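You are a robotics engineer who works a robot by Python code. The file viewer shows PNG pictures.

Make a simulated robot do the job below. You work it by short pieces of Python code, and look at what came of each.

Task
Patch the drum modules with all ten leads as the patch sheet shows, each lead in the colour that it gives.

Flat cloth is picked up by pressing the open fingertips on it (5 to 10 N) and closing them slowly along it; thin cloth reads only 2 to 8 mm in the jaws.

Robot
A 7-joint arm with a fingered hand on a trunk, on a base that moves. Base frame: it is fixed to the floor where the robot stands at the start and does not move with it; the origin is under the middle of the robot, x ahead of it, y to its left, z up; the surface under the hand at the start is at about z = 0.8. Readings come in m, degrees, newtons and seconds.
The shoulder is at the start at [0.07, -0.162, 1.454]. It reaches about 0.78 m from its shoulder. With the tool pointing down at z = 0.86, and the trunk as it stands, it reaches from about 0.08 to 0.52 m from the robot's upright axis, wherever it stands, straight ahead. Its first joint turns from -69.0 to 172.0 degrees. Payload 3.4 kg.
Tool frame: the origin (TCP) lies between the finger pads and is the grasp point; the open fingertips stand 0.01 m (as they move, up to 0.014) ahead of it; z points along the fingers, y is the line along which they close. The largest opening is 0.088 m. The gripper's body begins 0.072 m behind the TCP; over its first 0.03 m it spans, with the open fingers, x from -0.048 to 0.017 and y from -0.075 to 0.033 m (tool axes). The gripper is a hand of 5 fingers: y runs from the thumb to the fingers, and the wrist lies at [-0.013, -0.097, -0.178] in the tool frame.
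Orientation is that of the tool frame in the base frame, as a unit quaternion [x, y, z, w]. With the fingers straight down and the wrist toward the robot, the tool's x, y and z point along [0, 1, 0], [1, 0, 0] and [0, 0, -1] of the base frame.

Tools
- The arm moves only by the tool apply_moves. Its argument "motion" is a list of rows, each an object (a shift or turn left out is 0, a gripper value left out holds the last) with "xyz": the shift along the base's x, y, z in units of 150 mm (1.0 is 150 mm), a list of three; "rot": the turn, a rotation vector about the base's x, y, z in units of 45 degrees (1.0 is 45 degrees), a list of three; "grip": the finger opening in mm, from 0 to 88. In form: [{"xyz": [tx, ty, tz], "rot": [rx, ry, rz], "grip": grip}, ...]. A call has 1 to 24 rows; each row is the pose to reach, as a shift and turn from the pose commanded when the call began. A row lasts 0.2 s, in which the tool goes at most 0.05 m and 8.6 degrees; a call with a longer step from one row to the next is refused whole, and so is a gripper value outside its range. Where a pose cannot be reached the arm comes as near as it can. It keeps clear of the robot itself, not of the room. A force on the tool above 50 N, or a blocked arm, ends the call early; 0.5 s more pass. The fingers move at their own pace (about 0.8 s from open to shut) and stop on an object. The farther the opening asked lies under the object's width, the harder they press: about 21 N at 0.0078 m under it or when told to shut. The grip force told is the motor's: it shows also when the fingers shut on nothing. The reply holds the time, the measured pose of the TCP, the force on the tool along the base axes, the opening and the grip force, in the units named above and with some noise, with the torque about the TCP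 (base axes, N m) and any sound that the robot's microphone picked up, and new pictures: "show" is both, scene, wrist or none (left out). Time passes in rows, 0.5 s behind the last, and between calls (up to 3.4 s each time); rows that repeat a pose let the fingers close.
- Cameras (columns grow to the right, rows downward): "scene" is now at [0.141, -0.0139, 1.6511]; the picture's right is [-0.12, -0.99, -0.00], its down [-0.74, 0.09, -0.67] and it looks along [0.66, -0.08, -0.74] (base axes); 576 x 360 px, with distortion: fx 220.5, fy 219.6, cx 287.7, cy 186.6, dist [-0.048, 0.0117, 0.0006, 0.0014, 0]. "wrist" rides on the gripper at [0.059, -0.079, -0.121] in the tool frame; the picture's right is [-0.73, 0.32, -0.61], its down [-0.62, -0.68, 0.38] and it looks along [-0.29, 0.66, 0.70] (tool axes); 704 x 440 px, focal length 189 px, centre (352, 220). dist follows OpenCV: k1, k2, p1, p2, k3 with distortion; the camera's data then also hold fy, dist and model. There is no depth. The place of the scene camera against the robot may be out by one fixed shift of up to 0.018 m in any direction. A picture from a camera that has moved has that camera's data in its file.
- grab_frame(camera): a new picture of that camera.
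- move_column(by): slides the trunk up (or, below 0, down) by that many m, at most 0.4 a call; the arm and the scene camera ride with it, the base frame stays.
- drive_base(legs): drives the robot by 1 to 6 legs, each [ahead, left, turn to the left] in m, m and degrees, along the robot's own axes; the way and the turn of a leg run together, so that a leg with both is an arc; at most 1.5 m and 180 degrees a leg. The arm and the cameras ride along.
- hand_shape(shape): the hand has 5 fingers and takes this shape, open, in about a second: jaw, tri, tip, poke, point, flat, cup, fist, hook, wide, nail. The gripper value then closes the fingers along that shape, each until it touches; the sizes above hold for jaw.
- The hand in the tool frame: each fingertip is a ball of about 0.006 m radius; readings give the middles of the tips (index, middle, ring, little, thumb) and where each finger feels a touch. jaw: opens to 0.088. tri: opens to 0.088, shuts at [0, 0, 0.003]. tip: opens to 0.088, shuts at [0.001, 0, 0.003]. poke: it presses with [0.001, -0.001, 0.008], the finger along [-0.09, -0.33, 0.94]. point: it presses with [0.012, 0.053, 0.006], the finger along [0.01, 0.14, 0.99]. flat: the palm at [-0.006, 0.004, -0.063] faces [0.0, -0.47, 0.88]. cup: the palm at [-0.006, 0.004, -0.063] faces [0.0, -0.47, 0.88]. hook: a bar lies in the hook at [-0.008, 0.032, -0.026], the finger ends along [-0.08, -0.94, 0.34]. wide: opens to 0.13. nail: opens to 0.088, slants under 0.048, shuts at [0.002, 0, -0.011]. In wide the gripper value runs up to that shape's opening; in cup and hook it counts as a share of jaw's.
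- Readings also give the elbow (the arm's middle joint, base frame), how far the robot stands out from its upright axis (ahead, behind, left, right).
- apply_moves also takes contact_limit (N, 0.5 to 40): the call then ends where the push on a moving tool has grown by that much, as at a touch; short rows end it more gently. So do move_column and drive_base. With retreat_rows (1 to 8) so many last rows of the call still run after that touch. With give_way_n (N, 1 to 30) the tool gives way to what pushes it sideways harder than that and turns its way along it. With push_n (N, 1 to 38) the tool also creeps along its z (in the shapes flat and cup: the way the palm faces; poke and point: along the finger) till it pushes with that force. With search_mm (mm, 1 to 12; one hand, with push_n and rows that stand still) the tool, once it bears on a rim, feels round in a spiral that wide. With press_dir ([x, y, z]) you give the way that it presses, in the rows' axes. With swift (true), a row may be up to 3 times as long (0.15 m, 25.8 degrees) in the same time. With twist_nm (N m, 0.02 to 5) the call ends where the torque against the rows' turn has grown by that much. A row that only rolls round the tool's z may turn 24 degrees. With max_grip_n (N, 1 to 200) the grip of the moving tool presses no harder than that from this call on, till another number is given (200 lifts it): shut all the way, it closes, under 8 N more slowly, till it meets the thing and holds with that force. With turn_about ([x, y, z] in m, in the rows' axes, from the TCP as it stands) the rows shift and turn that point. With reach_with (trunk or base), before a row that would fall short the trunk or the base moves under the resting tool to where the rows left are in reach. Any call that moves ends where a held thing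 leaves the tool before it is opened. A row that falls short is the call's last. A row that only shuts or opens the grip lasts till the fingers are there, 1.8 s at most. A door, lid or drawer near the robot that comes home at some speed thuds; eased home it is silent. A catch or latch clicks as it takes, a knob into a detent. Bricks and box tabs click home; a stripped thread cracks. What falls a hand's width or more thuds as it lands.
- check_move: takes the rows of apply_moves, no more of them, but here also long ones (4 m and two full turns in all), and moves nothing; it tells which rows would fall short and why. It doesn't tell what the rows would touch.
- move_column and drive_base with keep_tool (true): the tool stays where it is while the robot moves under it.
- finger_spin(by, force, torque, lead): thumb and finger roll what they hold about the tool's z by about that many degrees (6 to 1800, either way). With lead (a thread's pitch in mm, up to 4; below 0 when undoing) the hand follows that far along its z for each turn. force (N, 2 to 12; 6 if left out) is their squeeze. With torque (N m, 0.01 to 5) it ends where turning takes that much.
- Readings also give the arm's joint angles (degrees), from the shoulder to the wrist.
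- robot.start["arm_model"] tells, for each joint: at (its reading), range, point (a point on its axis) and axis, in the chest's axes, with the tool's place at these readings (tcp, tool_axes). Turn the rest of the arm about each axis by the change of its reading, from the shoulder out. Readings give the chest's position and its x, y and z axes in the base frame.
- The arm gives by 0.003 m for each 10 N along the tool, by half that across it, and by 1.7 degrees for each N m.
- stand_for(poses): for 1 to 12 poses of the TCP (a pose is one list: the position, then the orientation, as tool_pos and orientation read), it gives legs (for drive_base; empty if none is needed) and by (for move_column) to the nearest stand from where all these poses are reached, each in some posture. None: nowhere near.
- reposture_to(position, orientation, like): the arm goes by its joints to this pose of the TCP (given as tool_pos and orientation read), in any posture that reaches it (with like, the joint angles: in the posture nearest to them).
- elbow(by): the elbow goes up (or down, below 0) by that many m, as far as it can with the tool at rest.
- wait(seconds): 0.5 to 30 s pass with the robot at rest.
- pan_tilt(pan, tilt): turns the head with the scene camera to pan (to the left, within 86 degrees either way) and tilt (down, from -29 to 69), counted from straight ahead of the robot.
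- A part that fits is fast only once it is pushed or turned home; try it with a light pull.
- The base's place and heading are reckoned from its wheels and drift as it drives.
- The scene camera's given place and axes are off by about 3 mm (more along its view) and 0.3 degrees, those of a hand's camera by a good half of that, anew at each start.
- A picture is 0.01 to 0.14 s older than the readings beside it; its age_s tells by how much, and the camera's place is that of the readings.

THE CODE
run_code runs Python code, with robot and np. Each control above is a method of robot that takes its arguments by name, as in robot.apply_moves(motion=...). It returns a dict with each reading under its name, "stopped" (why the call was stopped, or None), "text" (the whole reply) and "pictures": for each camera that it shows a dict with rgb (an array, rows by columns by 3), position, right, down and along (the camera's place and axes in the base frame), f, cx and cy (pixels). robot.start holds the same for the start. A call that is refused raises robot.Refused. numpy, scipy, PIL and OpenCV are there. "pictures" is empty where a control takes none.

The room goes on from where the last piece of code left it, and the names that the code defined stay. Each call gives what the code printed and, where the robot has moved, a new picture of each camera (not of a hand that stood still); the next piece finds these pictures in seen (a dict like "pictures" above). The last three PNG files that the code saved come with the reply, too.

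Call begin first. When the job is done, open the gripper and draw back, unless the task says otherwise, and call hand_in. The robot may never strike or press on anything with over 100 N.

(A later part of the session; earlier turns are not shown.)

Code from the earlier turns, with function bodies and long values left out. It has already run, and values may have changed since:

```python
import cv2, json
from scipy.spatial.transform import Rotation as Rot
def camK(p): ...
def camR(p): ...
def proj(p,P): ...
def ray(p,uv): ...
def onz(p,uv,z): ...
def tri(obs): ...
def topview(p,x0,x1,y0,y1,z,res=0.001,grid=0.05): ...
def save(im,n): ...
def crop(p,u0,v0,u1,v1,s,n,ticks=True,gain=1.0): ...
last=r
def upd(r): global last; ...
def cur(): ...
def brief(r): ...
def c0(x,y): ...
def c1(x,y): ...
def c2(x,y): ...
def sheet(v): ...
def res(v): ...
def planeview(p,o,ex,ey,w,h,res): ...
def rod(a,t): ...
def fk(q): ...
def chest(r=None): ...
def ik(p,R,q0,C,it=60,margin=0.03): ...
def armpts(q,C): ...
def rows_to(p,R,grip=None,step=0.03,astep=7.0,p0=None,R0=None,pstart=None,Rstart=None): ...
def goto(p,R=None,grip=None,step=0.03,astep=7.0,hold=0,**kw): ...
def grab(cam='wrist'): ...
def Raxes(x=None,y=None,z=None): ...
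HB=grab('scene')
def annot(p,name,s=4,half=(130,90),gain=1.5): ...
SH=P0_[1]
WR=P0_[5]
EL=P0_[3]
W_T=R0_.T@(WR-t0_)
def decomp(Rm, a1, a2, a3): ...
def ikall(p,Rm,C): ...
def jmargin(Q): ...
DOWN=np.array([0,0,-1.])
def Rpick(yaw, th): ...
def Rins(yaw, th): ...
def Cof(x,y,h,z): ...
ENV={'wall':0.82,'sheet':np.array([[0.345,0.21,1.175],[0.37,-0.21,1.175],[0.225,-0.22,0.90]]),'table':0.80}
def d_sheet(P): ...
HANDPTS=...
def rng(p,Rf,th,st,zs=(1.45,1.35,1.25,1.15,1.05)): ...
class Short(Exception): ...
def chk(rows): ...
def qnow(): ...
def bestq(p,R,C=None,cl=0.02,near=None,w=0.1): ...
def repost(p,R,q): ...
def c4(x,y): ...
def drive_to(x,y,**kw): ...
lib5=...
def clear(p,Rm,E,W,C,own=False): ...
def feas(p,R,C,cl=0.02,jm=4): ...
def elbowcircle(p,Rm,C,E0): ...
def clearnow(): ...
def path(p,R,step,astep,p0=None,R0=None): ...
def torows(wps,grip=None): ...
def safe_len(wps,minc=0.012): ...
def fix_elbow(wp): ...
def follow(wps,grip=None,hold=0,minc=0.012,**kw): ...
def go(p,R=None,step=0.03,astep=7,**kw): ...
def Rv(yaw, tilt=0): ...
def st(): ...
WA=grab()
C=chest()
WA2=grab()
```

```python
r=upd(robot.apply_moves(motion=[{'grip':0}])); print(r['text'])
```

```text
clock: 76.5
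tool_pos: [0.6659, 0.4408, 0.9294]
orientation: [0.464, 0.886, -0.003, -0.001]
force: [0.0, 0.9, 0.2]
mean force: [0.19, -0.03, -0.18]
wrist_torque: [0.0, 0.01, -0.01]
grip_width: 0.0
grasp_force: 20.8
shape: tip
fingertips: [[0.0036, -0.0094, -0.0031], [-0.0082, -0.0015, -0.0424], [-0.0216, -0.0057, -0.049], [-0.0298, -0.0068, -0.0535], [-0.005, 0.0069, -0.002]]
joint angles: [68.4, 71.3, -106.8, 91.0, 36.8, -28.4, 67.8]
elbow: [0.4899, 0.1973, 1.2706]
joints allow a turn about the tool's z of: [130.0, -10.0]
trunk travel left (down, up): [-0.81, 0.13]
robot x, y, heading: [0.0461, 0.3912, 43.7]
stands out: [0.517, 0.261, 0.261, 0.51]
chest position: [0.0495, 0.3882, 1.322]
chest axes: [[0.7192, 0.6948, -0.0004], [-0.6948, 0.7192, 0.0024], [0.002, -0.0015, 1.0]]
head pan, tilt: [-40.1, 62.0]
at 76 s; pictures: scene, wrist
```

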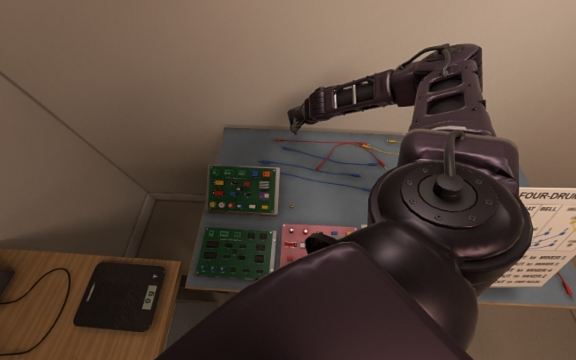

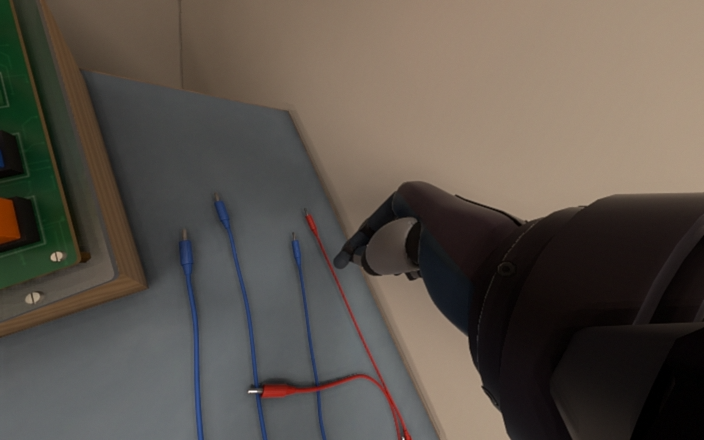

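```python
def setgrip(g,n=1,**kw):
    r=upd(robot.apply_moves(motion=[{'grip':g}]*n,**kw)); return r
setgrip(30); setgrip(16); print(last['grip_width'],last['fingertips'])
go([0.662,0.43,0.83],Rv(35,0)); st()
r=go([0.662,0.43,0.775],step=0.004,contact_limit=2.0); print(r['text'])
```

```text
0.0149 [[-0.0004, 0.0131, 0.0028], [-0.0063, -0.0034, -0.0405], [-0.0209, -0.0064, -0.0458], [-0.0311, -0.0074, -0.0513], [0.0001, -0.0125, 0.0013]]
t 80.9 p [0.6608, 0.4299, 0.8321] F [0.5, 0.2, 0.7] grip 0.017 0.1 J [48.0, 61.5, -96.7, 73.6, 18.2, -17.7, 82.4] elb [0.4786, 0.2237, 1.2051] chest z 1.322 clr 0.032 
clock: 84.4
tool_pos: [0.6614, 0.4305, 0.8102]
orientation: [0.46, 0.888, 0.003, -0.001]
force: [0.5, 0.4, 1.8]
wrist_torque: [0.03, -0.04, 0.01]
grip_width: 0.0171
grasp_force: 0.1
shape: tip
fingertips: [[-0.0002, 0.0141, 0.0028], [-0.0073, -0.002, -0.0389], [-0.0209, -0.0064, -0.0458], [-0.0311, -0.0074, -0.0513], [-0.0003, -0.0144, 0.0024]]
touch: [[0.0026, 0.0147, 0.0099], -, -, -, -]
joint angles: [44.1, 58.2, -93.8, 67.7, 15.6, -15.1, 83.7]
elbow: [0.4759, 0.2323, 1.1877]
joints allow a turn about the tool's z of: [110.0, -50.0]
trunk travel left (down, up): [-0.809, 0.131]
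robot x, y, heading: [0.0461, 0.3912, 43.7]
stands out: [0.505, 0.261, 0.261, 0.473]
chest position: [0.0491, 0.3884, 1.3221]
chest axes: [[0.7192, 0.6948, -0.0003], [-0.6948, 0.7192, 0.0021], [0.0016, -0.0013, 1.0]]
head pan, tilt: [-40.1, 62.0]
stopped in row 1: the force on the tool changed by as much as was asked; the commanded pose now lies on the row's line, as far along as the tool got
at 84 s; pictures: scene, wrist
```

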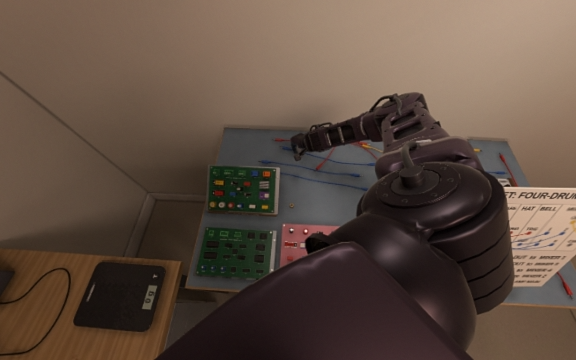

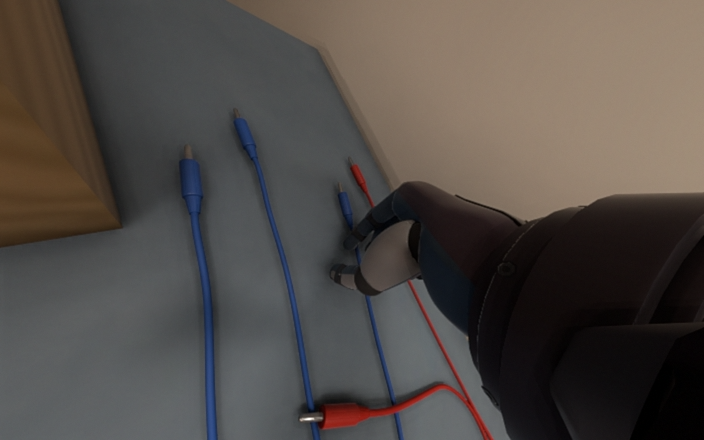

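```python
WA3=grab()
go([0.662,0.43,0.84]); 
ims=[topview(w,0.56,0.78,0.30,0.60,0.805,res=0.0004,grid=0.02) for w in (WA,WA2,WA3)]
def colmask(im):
    f=im.astype(float)+8; s=f.sum(2); return np.clip((np.maximum(f[...,2]/s-0.39,f[...,0]/s-0.45))*12,0,1)
ov=(np.stack([colmask(i) for i in ims],2)*255).astype(np.uint8)
g=lambda i:np.clip(i*1.6,0,255).astype(np.uint8)
save(np.vstack([np.hstack([g(ims[0]),g(ims[1])]),np.hstack([g(ims[2]),ov])]),'a.png')
```

```text
at 85 s; pictures: scene, wrist, a.png
```

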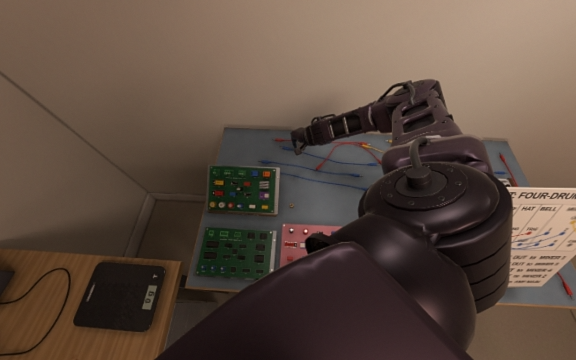

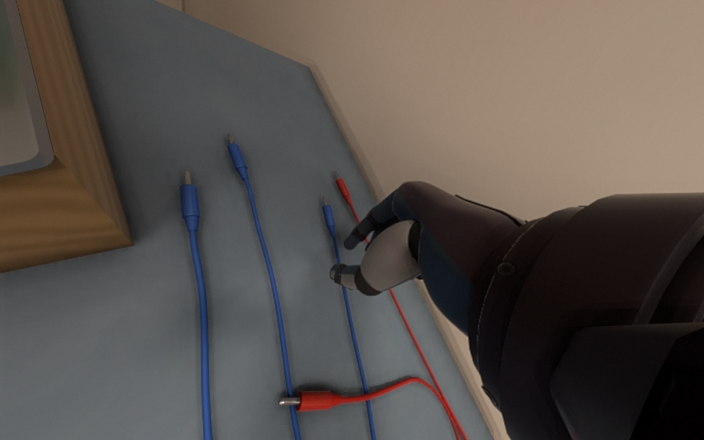

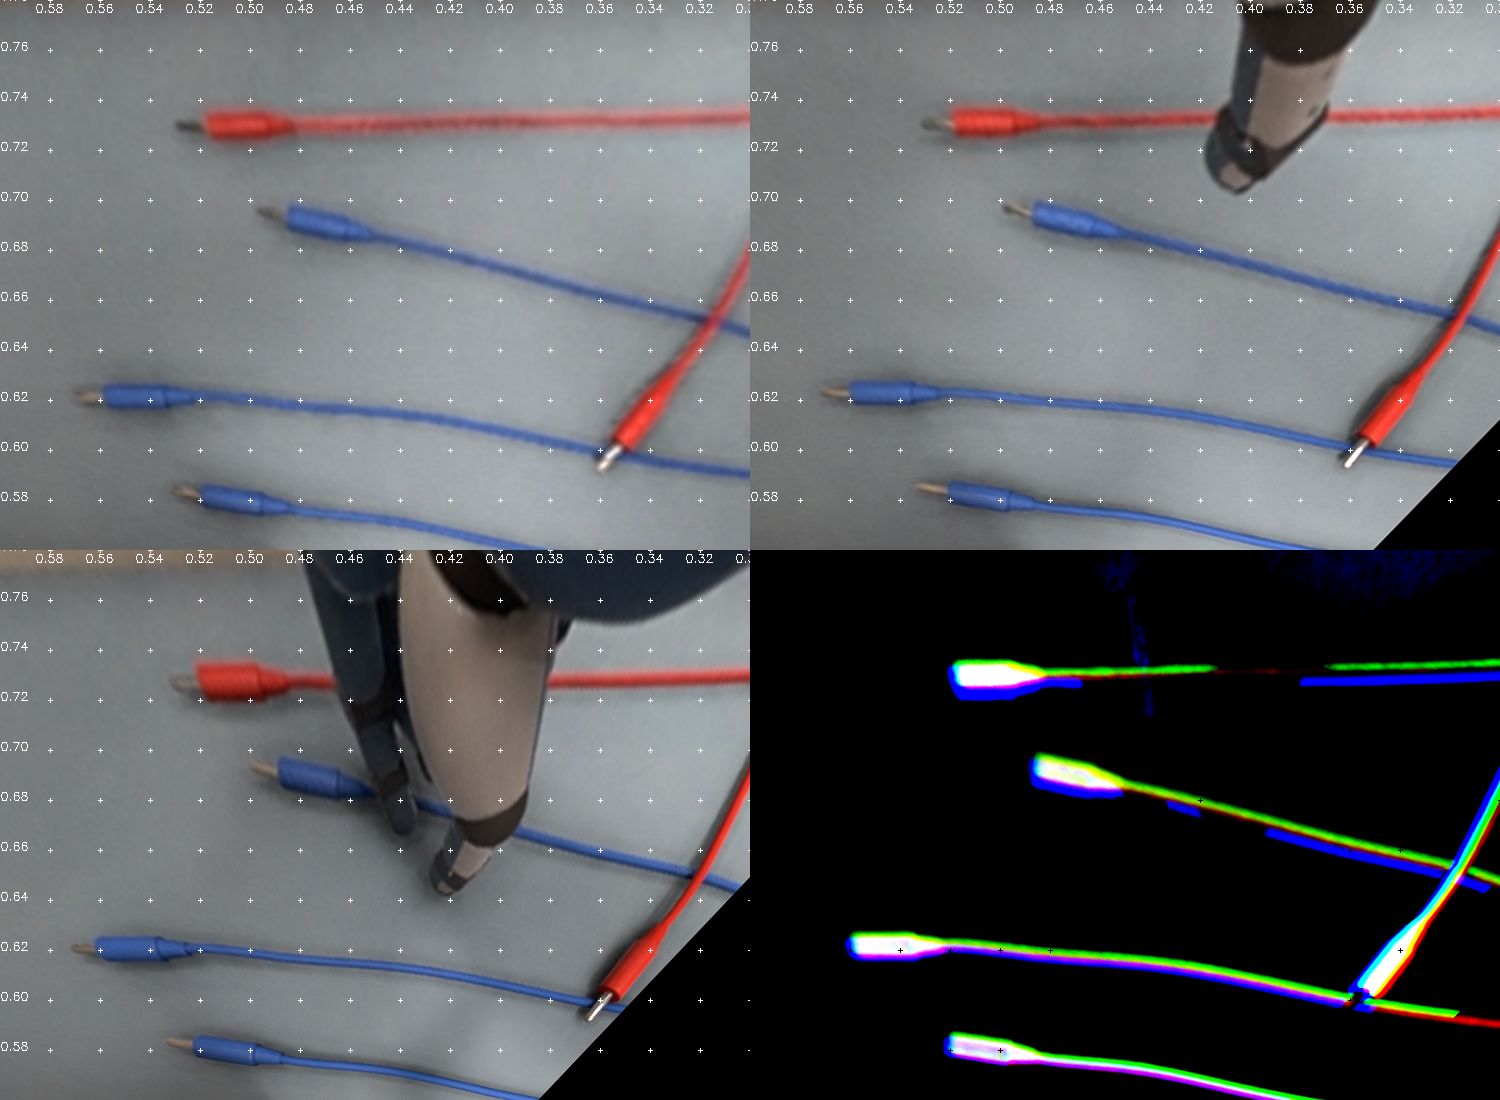

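```python
def wcrop(p,name=None,box=(270,190,400,310),s=6,gain=1.6):
    return crop(p,*box,s,name,gain=gain)
setgrip(24)
pp=np.array([0.6915,0.4705,0.0]); Rp=Rv(-13,0)
go(pp+[0,0,0.84],Rp,hold=2); st()
go(pp+[0,0,0.818],Rp,step=0.01,hold=2); st()
w=grab(); i1=wcrop(w)
r=go(pp+[0,0,0.805],Rp,step=0.003,contact_limit=2.0); st()
w=grab(); i2=wcrop(w); print(last['fingertips'],last.get('touch'))
save(np.hstack([i1,i2]),'a.png')
```

```text
t 87.8 p [0.6906, 0.4702, 0.8395] F [-0.1, -0.4, -0.1] grip 0.0244 0.1 J [49.5, 46.5, -85.4, 64.0, 29.8, -56.8, 104.0] elb [0.4777, 0.3026, 1.171] chest z 1.3216 clr 0.055 
t 88.9 p [0.6937, 0.4714, 0.8185] F [-0.4, -0.1, -0.4] grip 0.0244 0.1 J [47.6, 43.1, -85.3, 58.0, 27.7, -53.4, 105.0] elb [0.4712, 0.3106, 1.159] chest z 1.3216 clr 0.048 
t 90.4 p [0.6917, 0.47, 0.8101] F [0.6, 0.3, 0.0] grip 0.0253 0.1 J [46.7, 42.1, -85.1, 56.1, 27.2, -52.2, 105.2] elb [0.4685, 0.3152, 1.1545] chest z 1.3215 clr 0.039 stopped in row 5: the force on the tool changed by as much as was asked; the commanded pose now lies on the row's line, as far along as the tool got
[[0.0004, 0.018, 0.0033], [-0.0073, -0.002, -0.0389], [-0.0209, -0.0064, -0.0458], [-0.0311, -0.0074, -0.0513], [0.0, -0.0185, 0.0027]] None
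at 90 s; pictures: scene, wrist, a.png
```

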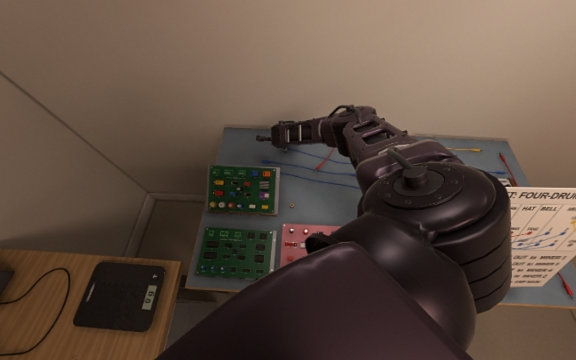

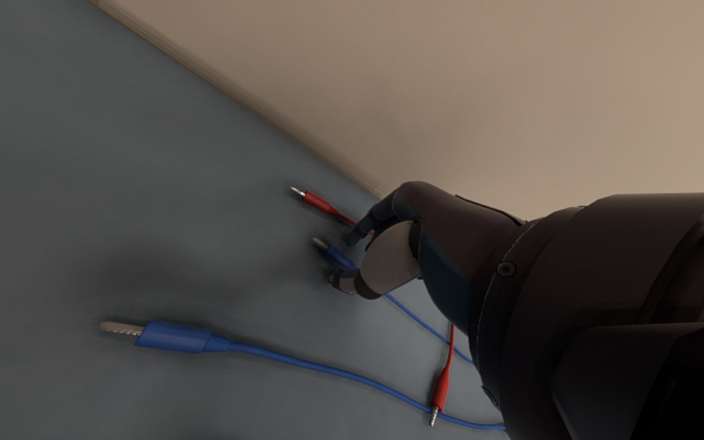

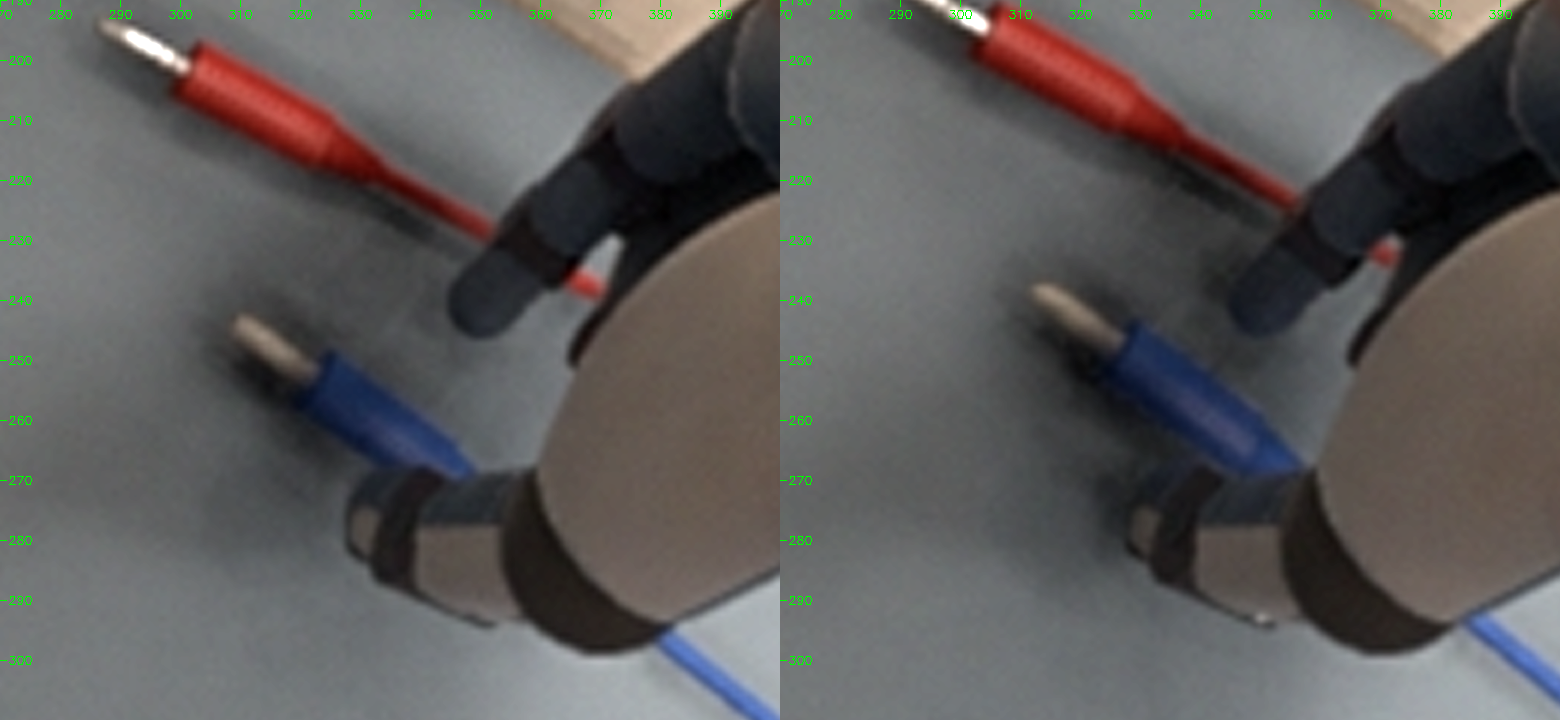

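```python
r=setgrip(0,n=2,max_grip_n=8); print(r['text'])
i1=wcrop(grab())
p,R=cur()
r=go(p+[0,0,0.03],R,step=0.006,hold=3); print(r['text'])
i2=wcrop(grab())
save(np.hstack([i1,i2]),'a.png')
```

```text
clock: 92.3
tool_pos: [0.6915, 0.47, 0.8103]
orientation: [0.783, 0.623, -0.001, -0.001]
force: [-0.5, -0.2, 0.4]
mean force: [0.05, -0.1, 0.58]
wrist_torque: [0.0, 0.02, -0.01]
grip_width: 0.0055
grasp_force: 7.7
shape: tip
fingertips: [[0.0008, 0.0061, 0.0028], [-0.0069, -0.0026, -0.0453], [-0.0198, -0.0056, -0.0508], [-0.0304, -0.0062, -0.0564], [-0.0002, -0.0092, 0.0028]]
touch: [[0.0016, 0.0033, 0.0048], -, -, -, [0.0, -0.0062, 0.0044]]
joint angles: [46.9, 42.2, -85.0, 56.0, 28.2, -52.1, 104.3]
elbow: [0.4703, 0.3143, 1.1528]
joints allow a turn about the tool's z of: [40.0, -80.0]
trunk travel left (down, up): [-0.808, 0.132]
robot x, y, heading: [0.0461, 0.3912, 43.7]
stands out: [0.551, 0.261, 0.261, 0.435]
chest position: [0.0506, 0.3893, 1.3216]
chest axes: [[0.7192, 0.6948, -0.0006], [-0.6948, 0.7192, 0.002], [0.0018, -0.001, 1.0]]
head pan, tilt: [-40.1, 62.0]
clock: 94.3
tool_pos: [0.69, 0.472, 0.841]
orientation: [0.783, 0.623, -0.001, -0.001]
force: [-0.1, -0.1, -0.7]
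mean force: [-0.23, 0.05, 0.06]
wrist_torque: [0.01, 0.02, 0.03]
grip_width: 0.0055
grasp_force: 8.6
shape: tip
fingertips: [[0.0008, 0.0061, 0.0028], [-0.0066, -0.0021, -0.0487], [-0.0206, -0.0048, -0.0546], [-0.0303, -0.0038, -0.0594], [-0.0002, -0.0092, 0.0028]]
touch: [[0.0016, 0.0021, 0.0041], -, -, -, [0.0004, -0.0057, 0.004]]
joint angles: [48.7, 46.6, -83.8, 64.7, 28.8, -57.5, 103.8]
elbow: [0.4791, 0.2995, 1.1712]
joints allow a turn about the tool's z of: [50.0, -60.0]
trunk travel left (down, up): [-0.808, 0.132]
robot x, y, heading: [0.0461, 0.3912, 43.7]
stands out: [0.553, 0.261, 0.261, 0.434]
chest position: [0.0508, 0.3893, 1.3216]
chest axes: [[0.7192, 0.6948, -0.0007], [-0.6948, 0.7192, 0.0021], [0.002, -0.001, 1.0]]
head pan, tilt: [-40.1, 62.0]
at 94 s; pictures: scene, wrist, a.png
```

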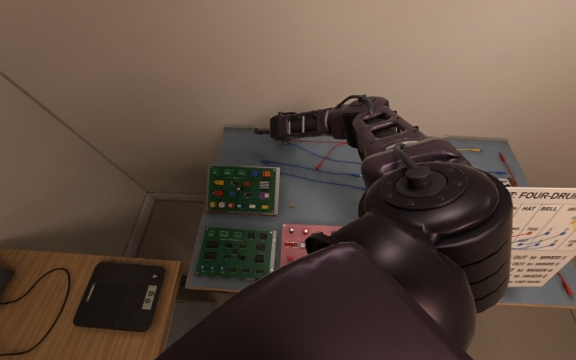

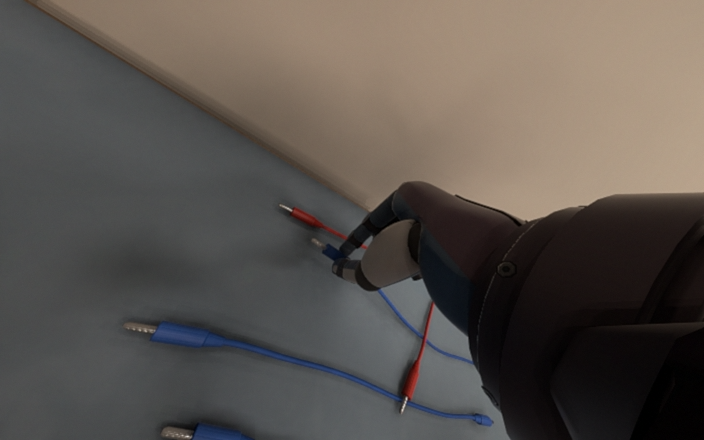

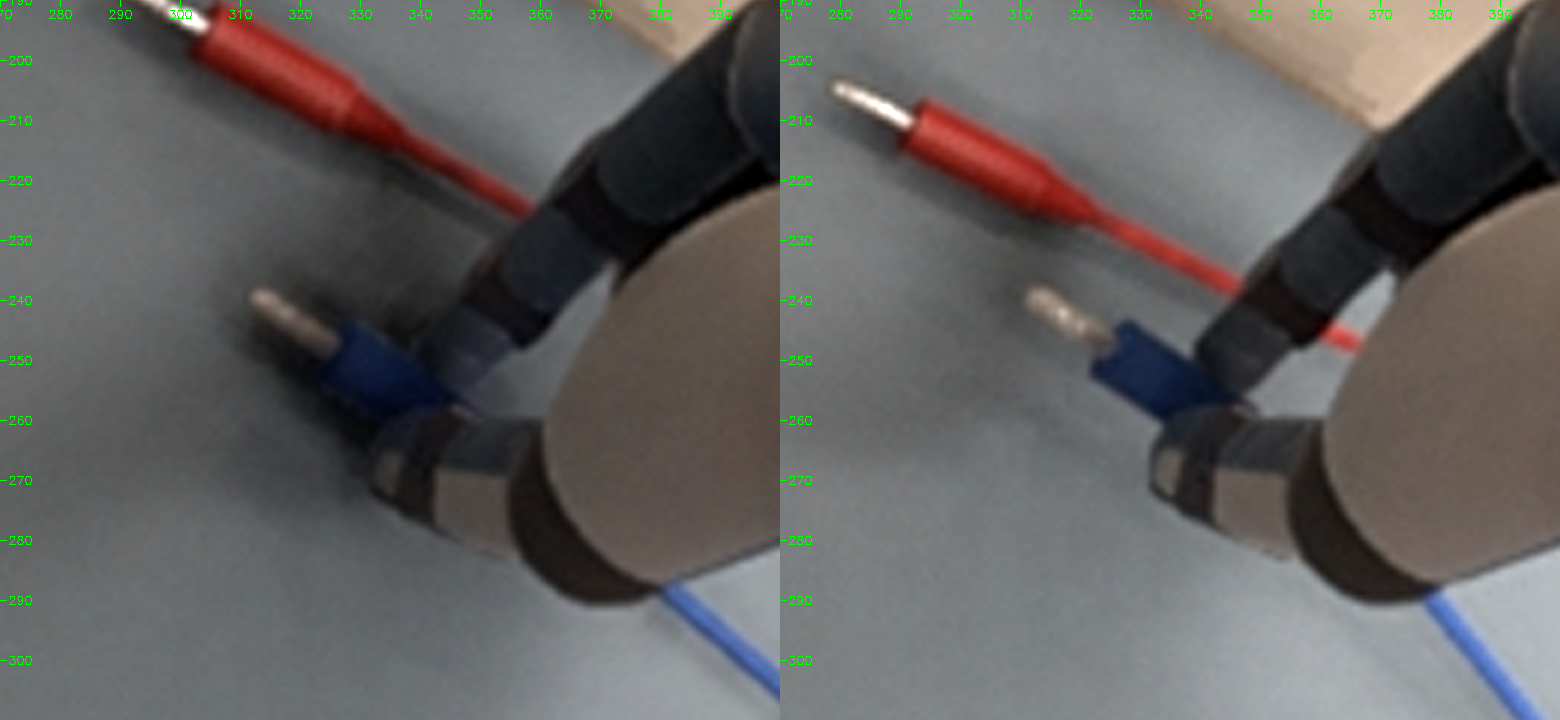

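```python
PINCH=np.array([0.0005,-0.001,0.004])
def about(R1,pt=None,n=None,astep=5):
    # waypoints that turn the tool to R1 about a tool point
    pt=PINCH if pt is None else pt
    p0,R0=cur(); c=p0+R0.apply(pt); dr=(R1*R0.inv()).as_rotvec(); n=n or max(1,int(np.ceil(np.degrees(np.linalg.norm(dr))/astep)))
    out=[]
    for i in range(1,n+1):
        Ri=Rot.from_rotvec(dr*i/n)*R0; out.append((c-Ri.apply(pt),Ri))
    return out
go([0.6915,0.47,0.815],Rp,step=0.01)
r=go([0.6915,0.47,0.8115],Rp,step=0.003,hold=1); st()
ims=[]
for th in (75,62,50):
    r=follow(about(Rpick(77,th),astep=4),hold=3); print(th,r['tool_pos'],r['mean force'],r['wrist_torque'],r['grip_width'],r.get('touch'),r['fingertips'][0],r['fingertips'][4],'clr',clearnow(),r['stopped'])
    ims.append(wcrop(grab(),box=(280,200,380,300),s=5))
save(np.hstack(ims),'a.png')
```

```text
t 96.9 p [0.6926, 0.4707, 0.8099] F [-0.7, 0.1, 0.4] grip 0.0055 8.0 J [46.3, 42.2, -83.6, 55.8, 27.2, -51.8, 103.5] elb [0.4717, 0.314, 1.154] chest z 1.3216 clr 0.040 
75 [0.6912, 0.4675, 0.8119] [0.34, 0.06, 1.47] [0.0, -0.02, 0.0] 0.0059 [[0.0012, 0.0034, 0.0042], None, None, None, [0.0014, -0.0059, 0.0042]] [0.0008, 0.0061, 0.0028] [0.0004, -0.0101, 0.0021] clr 0.02729271781704526 None
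   elbow by 0.036 -> [0.485, 0.2917, 1.1824]
62 [0.6907, 0.4672, 0.8122] [0.41, 0.73, 3.06] [0.0, 0.02, 0.02] 0.0035 [[0.0007, 0.0031, 0.0059], None, None, None, [0.0006, -0.0062, 0.0034]] [0.0023, 0.0058, 0.0038] [0.001, -0.0098, 0.0023] clr 0.03493102431615319 None
   elbow by 0.029 -> [0.4731, 0.2646, 1.1673]
   elbow by 0.026 -> [0.4763, 0.2693, 1.1669]
Traceback (most recent call last):
  File "code30", line 15, in <module>
    r=follow(about(Rpick(77,th),astep=4),hold=3); print(th,r['tool_pos'],r['mean force'],r['wrist_torque'],r['grip_width'],r.get('touch'),r['fingertips'][0],r['fingertips'][4],'clr',clearnow(),r['stopped'])
Short: no room: 0.010 at [0.6906 0.4669 0.8119]
at 105 s; pictures: scene, wrist
```

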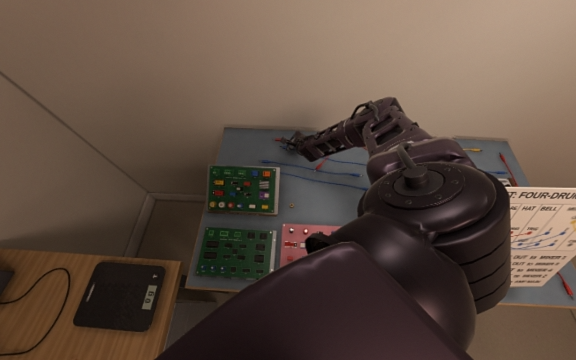

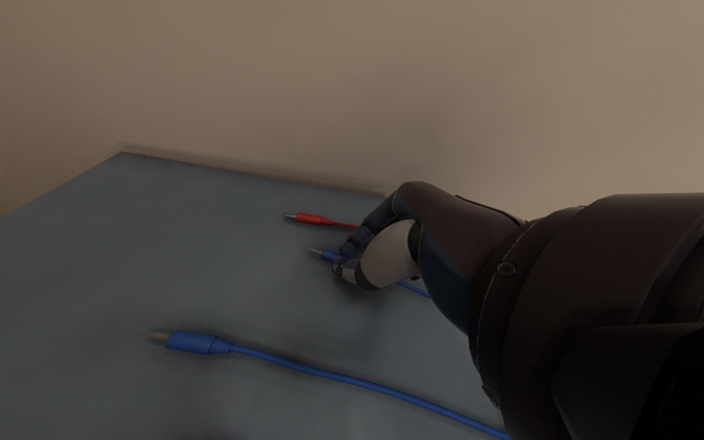

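```python
st(); p,R=cur(); print('theta hand',np.degrees(np.arccos(R.apply([0,0,1])@[np.cos(np.radians(77)),np.sin(np.radians(77)),0])))
go(p+[0,0.0,0.03],R,step=0.008,hold=2,minc=0.005); st(); print(last['fingertips'],last.get('touch'))
w=grab(); WP1=w
def toolcam(w,pose=None):
    p,R=pose or cur(); d=dict(w); Ri=R.inv()
    d['position']=Ri.apply(np.array(w['position'])-p)
    for k in ('right','down','along'): d[k]=Ri.apply(w[k])
    return d
tc=toolcam(w); print({k:v for k,v in tc.items() if k!='rgb'})
im=wcrop(w,box=(280,210,380,300),s=10); 
for th in range(0,101,10):
    a=np.array([np.sin(np.radians(th)),0,np.cos(np.radians(th))])
    for s_ in (0.0165,0.0305):
        uv=proj(tc,PINCH+a*s_)[0]; cv2.circle(im,(int((uv[0]-280)*10),int((uv[1]-210)*10)),3,(0,255,0),-1)
    cv2.putText(im,str(th),(int((uv[0]-280)*10)-35,int((uv[1]-210)*10)),0,0.5,(0,255,0),1)
save(im,'a.png')
```

```text
t 105.4 p [0.6912, 0.467, 0.8123] F [0.8, 0.9, 1.2] grip 0.0055 3.9 J [47.0, 51.2, -103.2, 62.5, -10.7, -28.5, 170.4] elb [0.4763, 0.2693, 1.1669] chest z 1.3231 clr 0.033 
theta hand 59.12248719500075
t 106.4 p [0.691, 0.4674, 0.8227] F [0.2, 0.1, -0.2] grip 0.0 4.6 J [46.6, 53.2, -100.2, 66.1, -8.0, -29.7, 165.3] elb [0.4765, 0.2596, 1.1766] chest z 1.323 clr 0.032 stopped in row 4: the held thing left the tool; the commanded pose is now the measured one
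[[0.0007, 0.0037, 0.0041], [-0.0069, -0.0034, -0.0401], [-0.0208, -0.0053, -0.0462], [-0.0312, -0.0069, -0.0524], [0.0006, -0.006, 0.004]] None
{'position': array([ 0.0588, -0.079 , -0.1211]), 'right': array([-0.7281,  0.3221, -0.6052]), 'down': array([-0.6223, -0.6808,  0.3865]), 'along': array([-0.2875,  0.6579,  0.6961]), 'f': 188.7, 'cx': 352.0, 'cy': 220.0, 'age_s': 0.048}
at 106 s; pictures: scene, wrist, a.png
```

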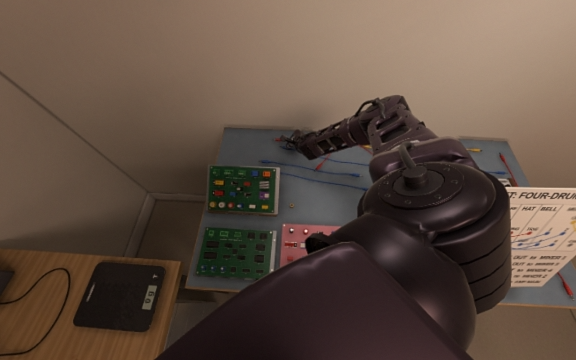

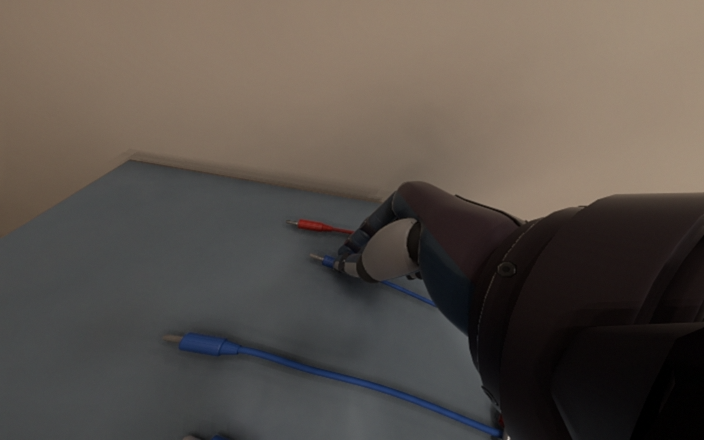

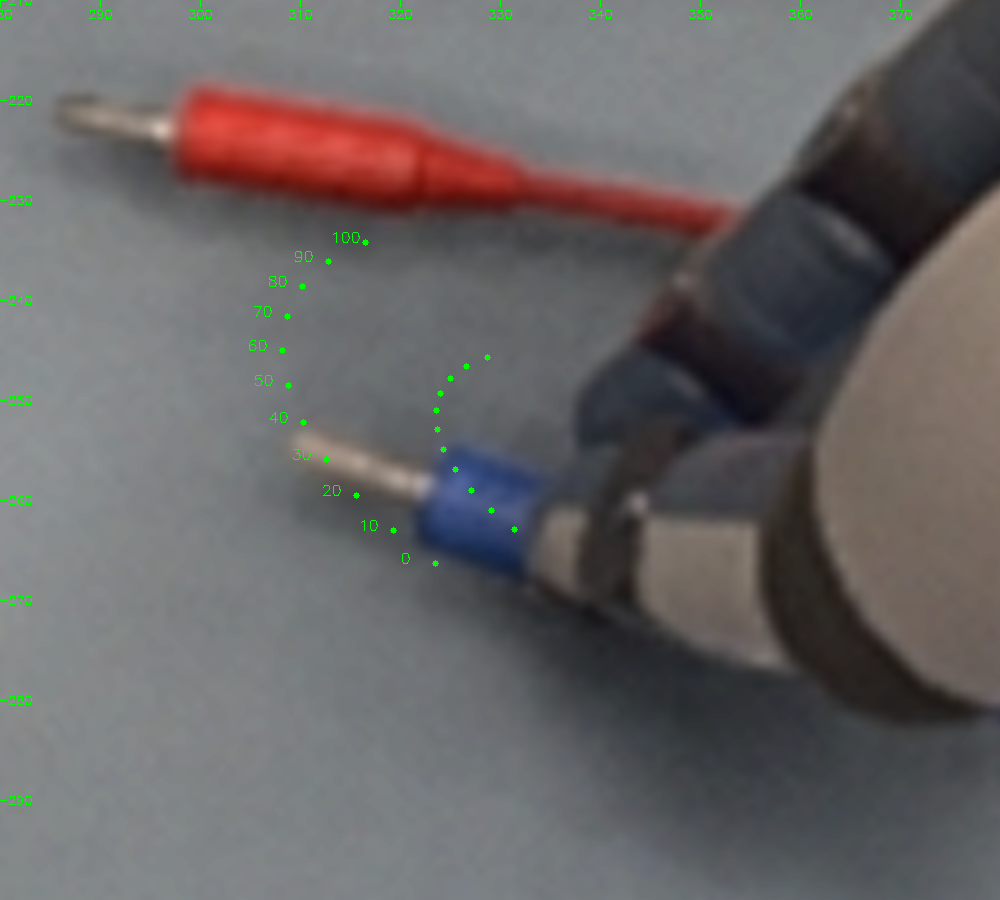

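```python
setgrip(24)
p,R=cur(); r=go(p+[0,0,0.012],R,step=0.006,hold=2,minc=0.0)
w=grab()
save(np.clip(topview(w,0.66,0.75,0.42,0.53,0.805,res=0.00015,grid=0.01)*1.6,0,255).astype(np.uint8),'a.png'); st()
```

```text
t 108.6 p [0.6902, 0.467, 0.8344] F [0.5, 0.0, -0.3] grip 0.0254 0.0 J [46.1, 55.3, -97.2, 69.5, -5.7, -30.9, 160.8] elb [0.4789, 0.2513, 1.1818] chest z 1.3234 clr 0.031
at 109 s; pictures: scene, wrist, a.png
```

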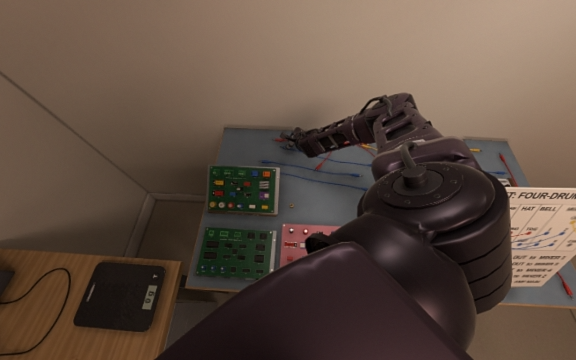

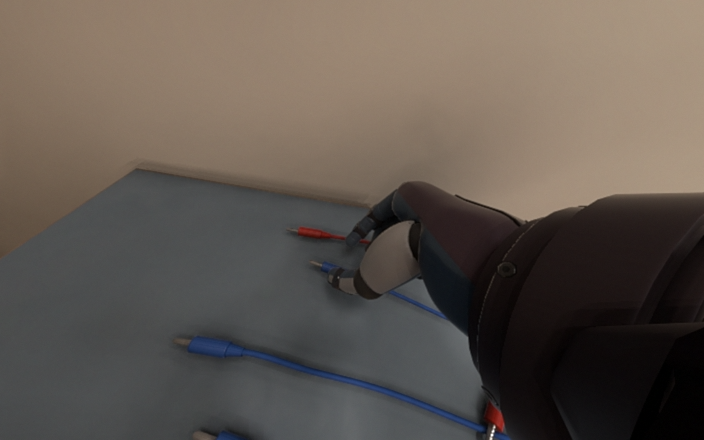

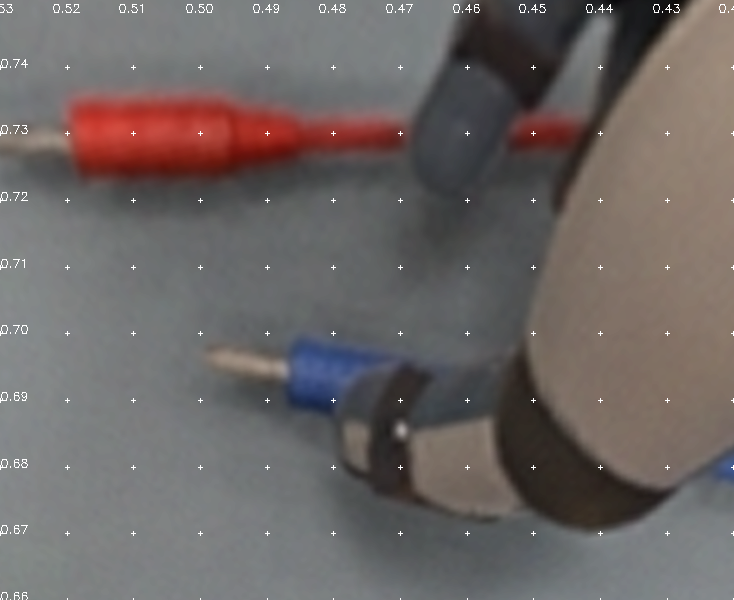

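```python
R=Rpick(78,59); c=np.array([0.691,0.471,0.807]); pt=c-R.apply([0,0,0.003])
go(pt+[0,0,0.008],R,step=0.01,hold=2,minc=0)
r=go(pt+[0,0,-0.003],R,step=0.002,contact_limit=2.0,minc=0); st(); print(pt,r.get('touch'),r['fingertips'])
r=upd(robot.wait(seconds=0.6)); print(r['mean force'],r.get('touch'),r['tool_pos'])
r=setgrip(0,n=2,max_grip_n=8); print(r['mean force'],r.get('touch'),r['tool_pos'],r['fingertips'],r['grip_width'])
i1=wcrop(grab(),box=(290,215,370,290),s=9)
p,R=cur(); r=go(p+[0,0,0.03],R,step=0.006,hold=3,minc=0); st(); print(r.get('touch'),r['fingertips'])
i2=wcrop(grab(),box=(290,215,370,290),s=9)
save(np.hstack([i1,i2]),'a.png')
```

```text
t 111.4 p [0.6905, 0.4695, 0.8093] F [-0.3, -0.3, -0.4] grip 0.0256 0.1 J [37.0, 51.2, -83.6, 62.0, -8.1, -26.5, 154.2] elb [0.4621, 0.2538, 1.1521] chest z 1.3217 clr 0.014 stopped in row 6: the force on the tool changed by as much as was asked; the commanded pose now lies on the row's line, as far along as the tool got
[0.6907 0.4695 0.8096] None [[0.0001, 0.0185, 0.0032], [-0.0069, -0.0034, -0.0401], [-0.021, -0.0059, -0.0466], [-0.0303, -0.0076, -0.0515], [-0.0002, -0.0182, 0.0018]]
[-0.1, -0.38, 0.29] None [0.6907, 0.4697, 0.8094]
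[-0.08, 0.04, 0.57] [[0.0005, 0.0036, 0.0036], None, None, None, [-0.0012, -0.0052, 0.0039]] [0.6913, 0.4701, 0.8107] [[0.0004, 0.0078, 0.0028], [-0.0069, -0.0025, -0.0436], [-0.0212, -0.0059, -0.0501], [-0.0299, -0.007, -0.0555], [-0.0001, -0.0086, 0.0022]] 0.0054
t 115.1 p [0.69, 0.4698, 0.8195] F [0.6, -0.7, 0.1] grip 0.0 6.1 J [35.7, 53.0, -80.1, 65.4, -5.5, -27.7, 149.5] elb [0.4612, 0.2425, 1.151] chest z 1.3204 clr 0.007 stopped in row 2: the held thing left the tool; the commanded pose is now the measured one
None [[0.0009, 0.0039, 0.002], [-0.007, -0.0037, -0.039], [-0.0208, -0.0059, -0.0466], [-0.0303, -0.0075, -0.0518], [0.0, -0.005, 0.0022]]
at 115 s; pictures: scene, wrist, a.png
```

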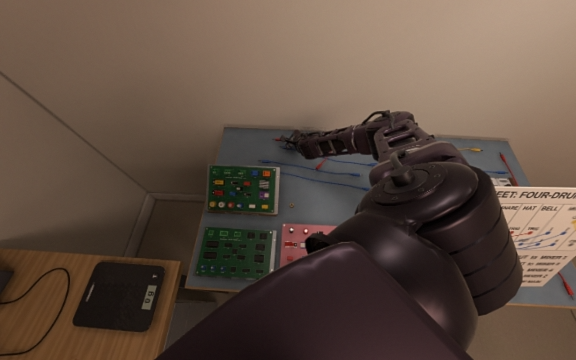

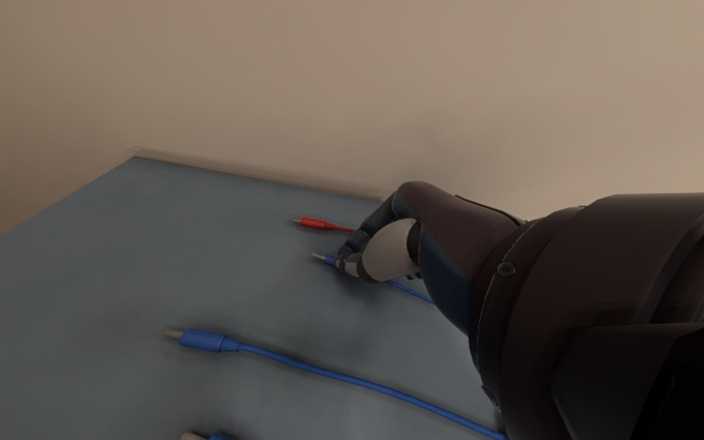

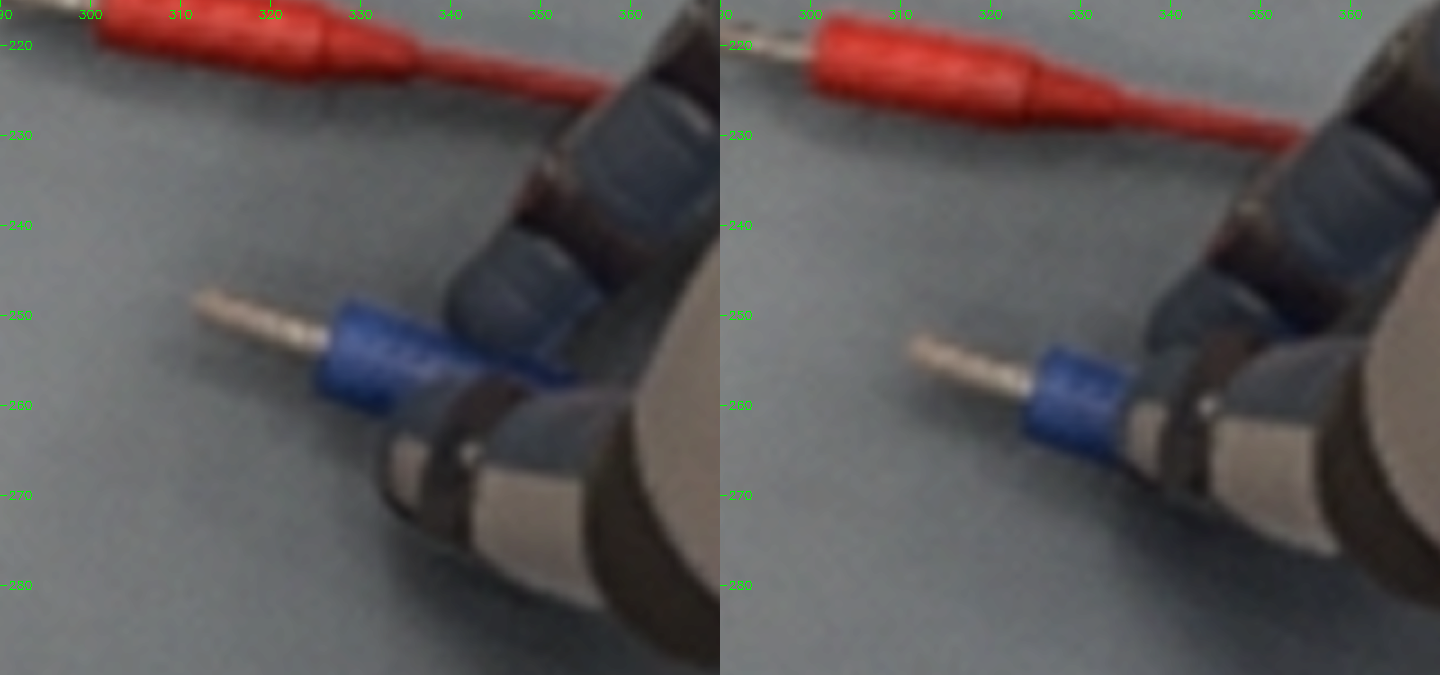

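```python
upd(robot.elbow(by=0.05)); st()
setgrip(20)
p,R=cur()
go(p+[-0.005,0.01,0.04],Rpick(78,75),minc=0.0); st()
upd(robot.elbow(by=0.04)); st()
go([0.64,0.48,0.98],Rv(0,0),minc=0.0); st()
upd(robot.move_column(by=0.125)); st()
go([0.56,0.55,1.22],Rv(30,12)); st()
```

```text
t 116.4 p [0.6888, 0.4686, 0.8188] F [-0.2, 0.8, 0.5] grip 0.0 5.5 J [51.3, 52.1, -109.2, 65.4, -10.4, -29.3, 172.8] elb [0.4826, 0.2705, 1.1817] chest z 1.32 clr 0.041 
t 118.9 p [0.6846, 0.4793, 0.8594] F [0.5, 0.1, 0.1] grip 0.0173 0.1 J [64.8, 53.1, -114.9, 76.5, 23.3, -43.3, 136.3] elb [0.5003, 0.2819, 1.2207] chest z 1.3209 clr 0.069 
t 120.2 p [0.6856, 0.4788, 0.8585] F [0.2, 0.9, -0.6] grip 0.0173 0.0 J [80.8, 44.2, -146.8, 76.8, 23.9, -36.8, 159.2] elb [0.5118, 0.3312, 1.2578] chest z 1.3183 clr 0.085 
t 121.7 p [0.6411, 0.482, 0.9816] F [-0.4, 0.3, -0.1] grip 0.0173 0.0 J [93.3, 60.7, -127.5, 104.4, 39.9, -63.5, 111.5] elb [0.5169, 0.2602, 1.3106] chest z 1.3179 clr 0.107 
t 123.8 p [0.6412, 0.4833, 1.1067] F [-0.2, -0.4, -0.2] grip 0.0173 0.1 J [90.0, 61.1, -124.2, 103.8, 38.8, -63.9, 110.9] elb [0.5134, 0.2565, 1.4339] chest z 1.4473 clr 0.134 
t 126.2 p [0.559, 0.5474, 1.2207] F [-0.1, 0.3, -0.5] grip 0.0173 0.0 J [104.5, 65.8, -122.1, 131.7, 29.9, -70.4, 97.3] elb [0.5067, 0.2314, 1.4589] chest z 1.4359 clr 0.220
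at 126 s; pictures: scene, wrist
```

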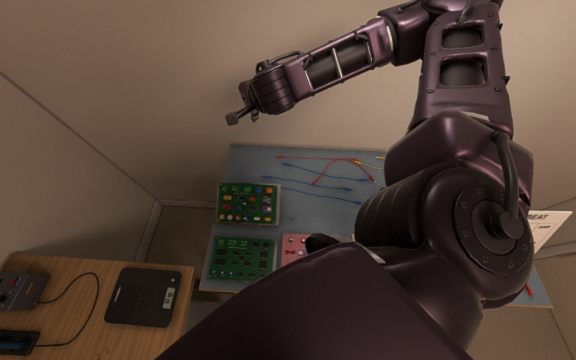

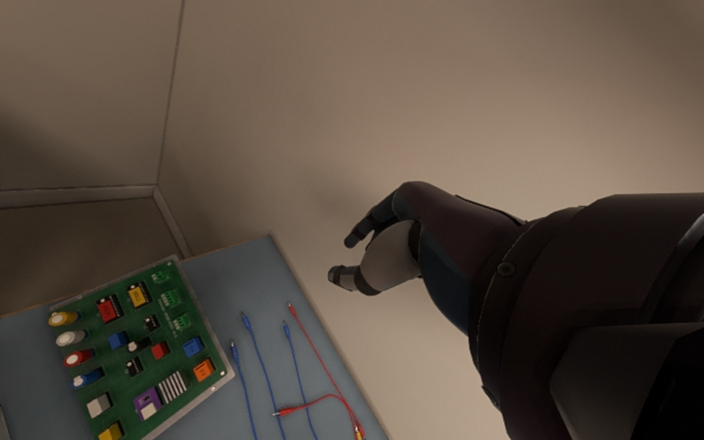

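```python
o=np.array(HB['position']); v=ray(HB,[(334,33)])[0]; print('bracket',o+v*((0.82-o[0])/v[0]))
v=ray(HB,[(406,15)])[0]; print('lamp end',[o+v*((x-o[0])/v[0]) for x in (0.6,0.66,0.72)])
go([0.55,0.62,1.33],Rv(44,35)); st()
drive_to(-0.22,0.25); drive_to(-0.22,-0.15)
r=upd(robot.drive_base(legs=[[0,0,86]])); print(r['robot x, y, heading'],r['stopped'])
drive_to(-0.18,-0.55)
r=upd(robot.pan_tilt(pan=-86,tilt=62))
```

```text
bracket [ 0.82   -0.2792  1.6795]
lamp end [array([ 0.6   , -0.4345,  1.7255]), array([ 0.66  , -0.4672,  1.7298]), array([ 0.72  , -0.4998,  1.7341])]
t 127.7 p [0.5488, 0.6218, 1.3296] F [-0.2, 0.2, -0.8] grip 0.0173 0.0 J [105.8, 62.8, -114.6, 135.7, 11.8, -69.1, 96.6] elb [0.5094, 0.2449, 1.4762] chest z 1.4441 clr 0.241 
base [-0.2213, 0.2444, 44.2] None tool [0.2788, 0.4814, 1.3299] elbow [0.2424, 0.105, 1.4773]
base [-0.2175, -0.1389, 45.0] None tool [0.2773, 0.1009, 1.3296] elbow [0.2427, -0.2744, 1.4769]
[-0.2232, -0.1346, 128.0] None
base [-0.1679, -0.5538, 128.2] None tool [-0.3519, -0.0342, 1.3287] elbow [0.0183, -0.1099, 1.4755]
at 142 s; pictures: scene, wrist
```

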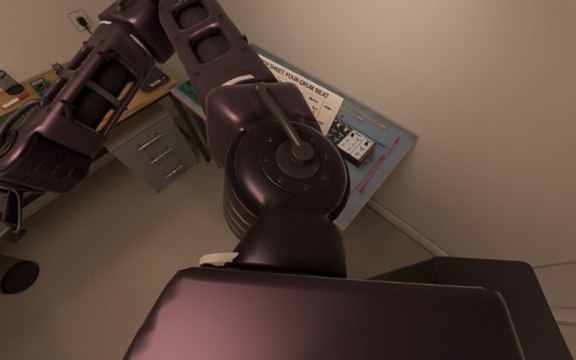

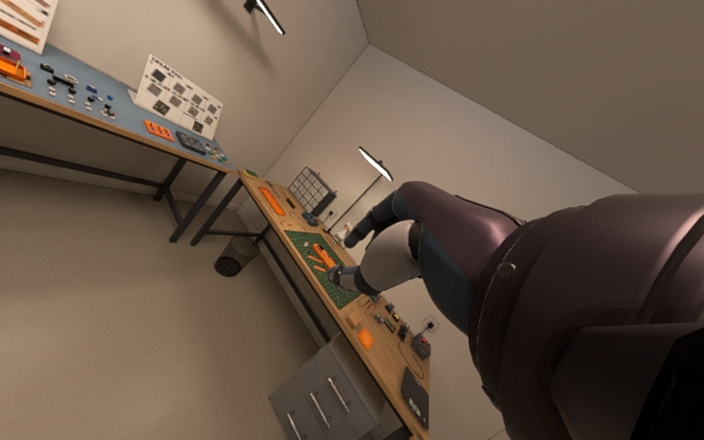

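```python
drive_to(0.02,-0.84); drive_to(0.38,-0.84)
r=upd(robot.pan_tilt(pan=-20,tilt=55)); SR=r['pictures']['scene']
save(topview(SR,0.0,0.95,-0.9,0.4,0.80,res=0.001),'a.png')
```

```text
base [0.0136, -0.8386, 129.0] None tool [-0.1683, -0.3196, 1.3299] elbow [0.2016, -0.3894, 1.4761]
base [0.3796, -0.8446, 129.6] None tool [0.1894, -0.3251, 1.3287] elbow [0.5603, -0.3939, 1.4758]
at 149 s; pictures: scene, wrist, a.png
```

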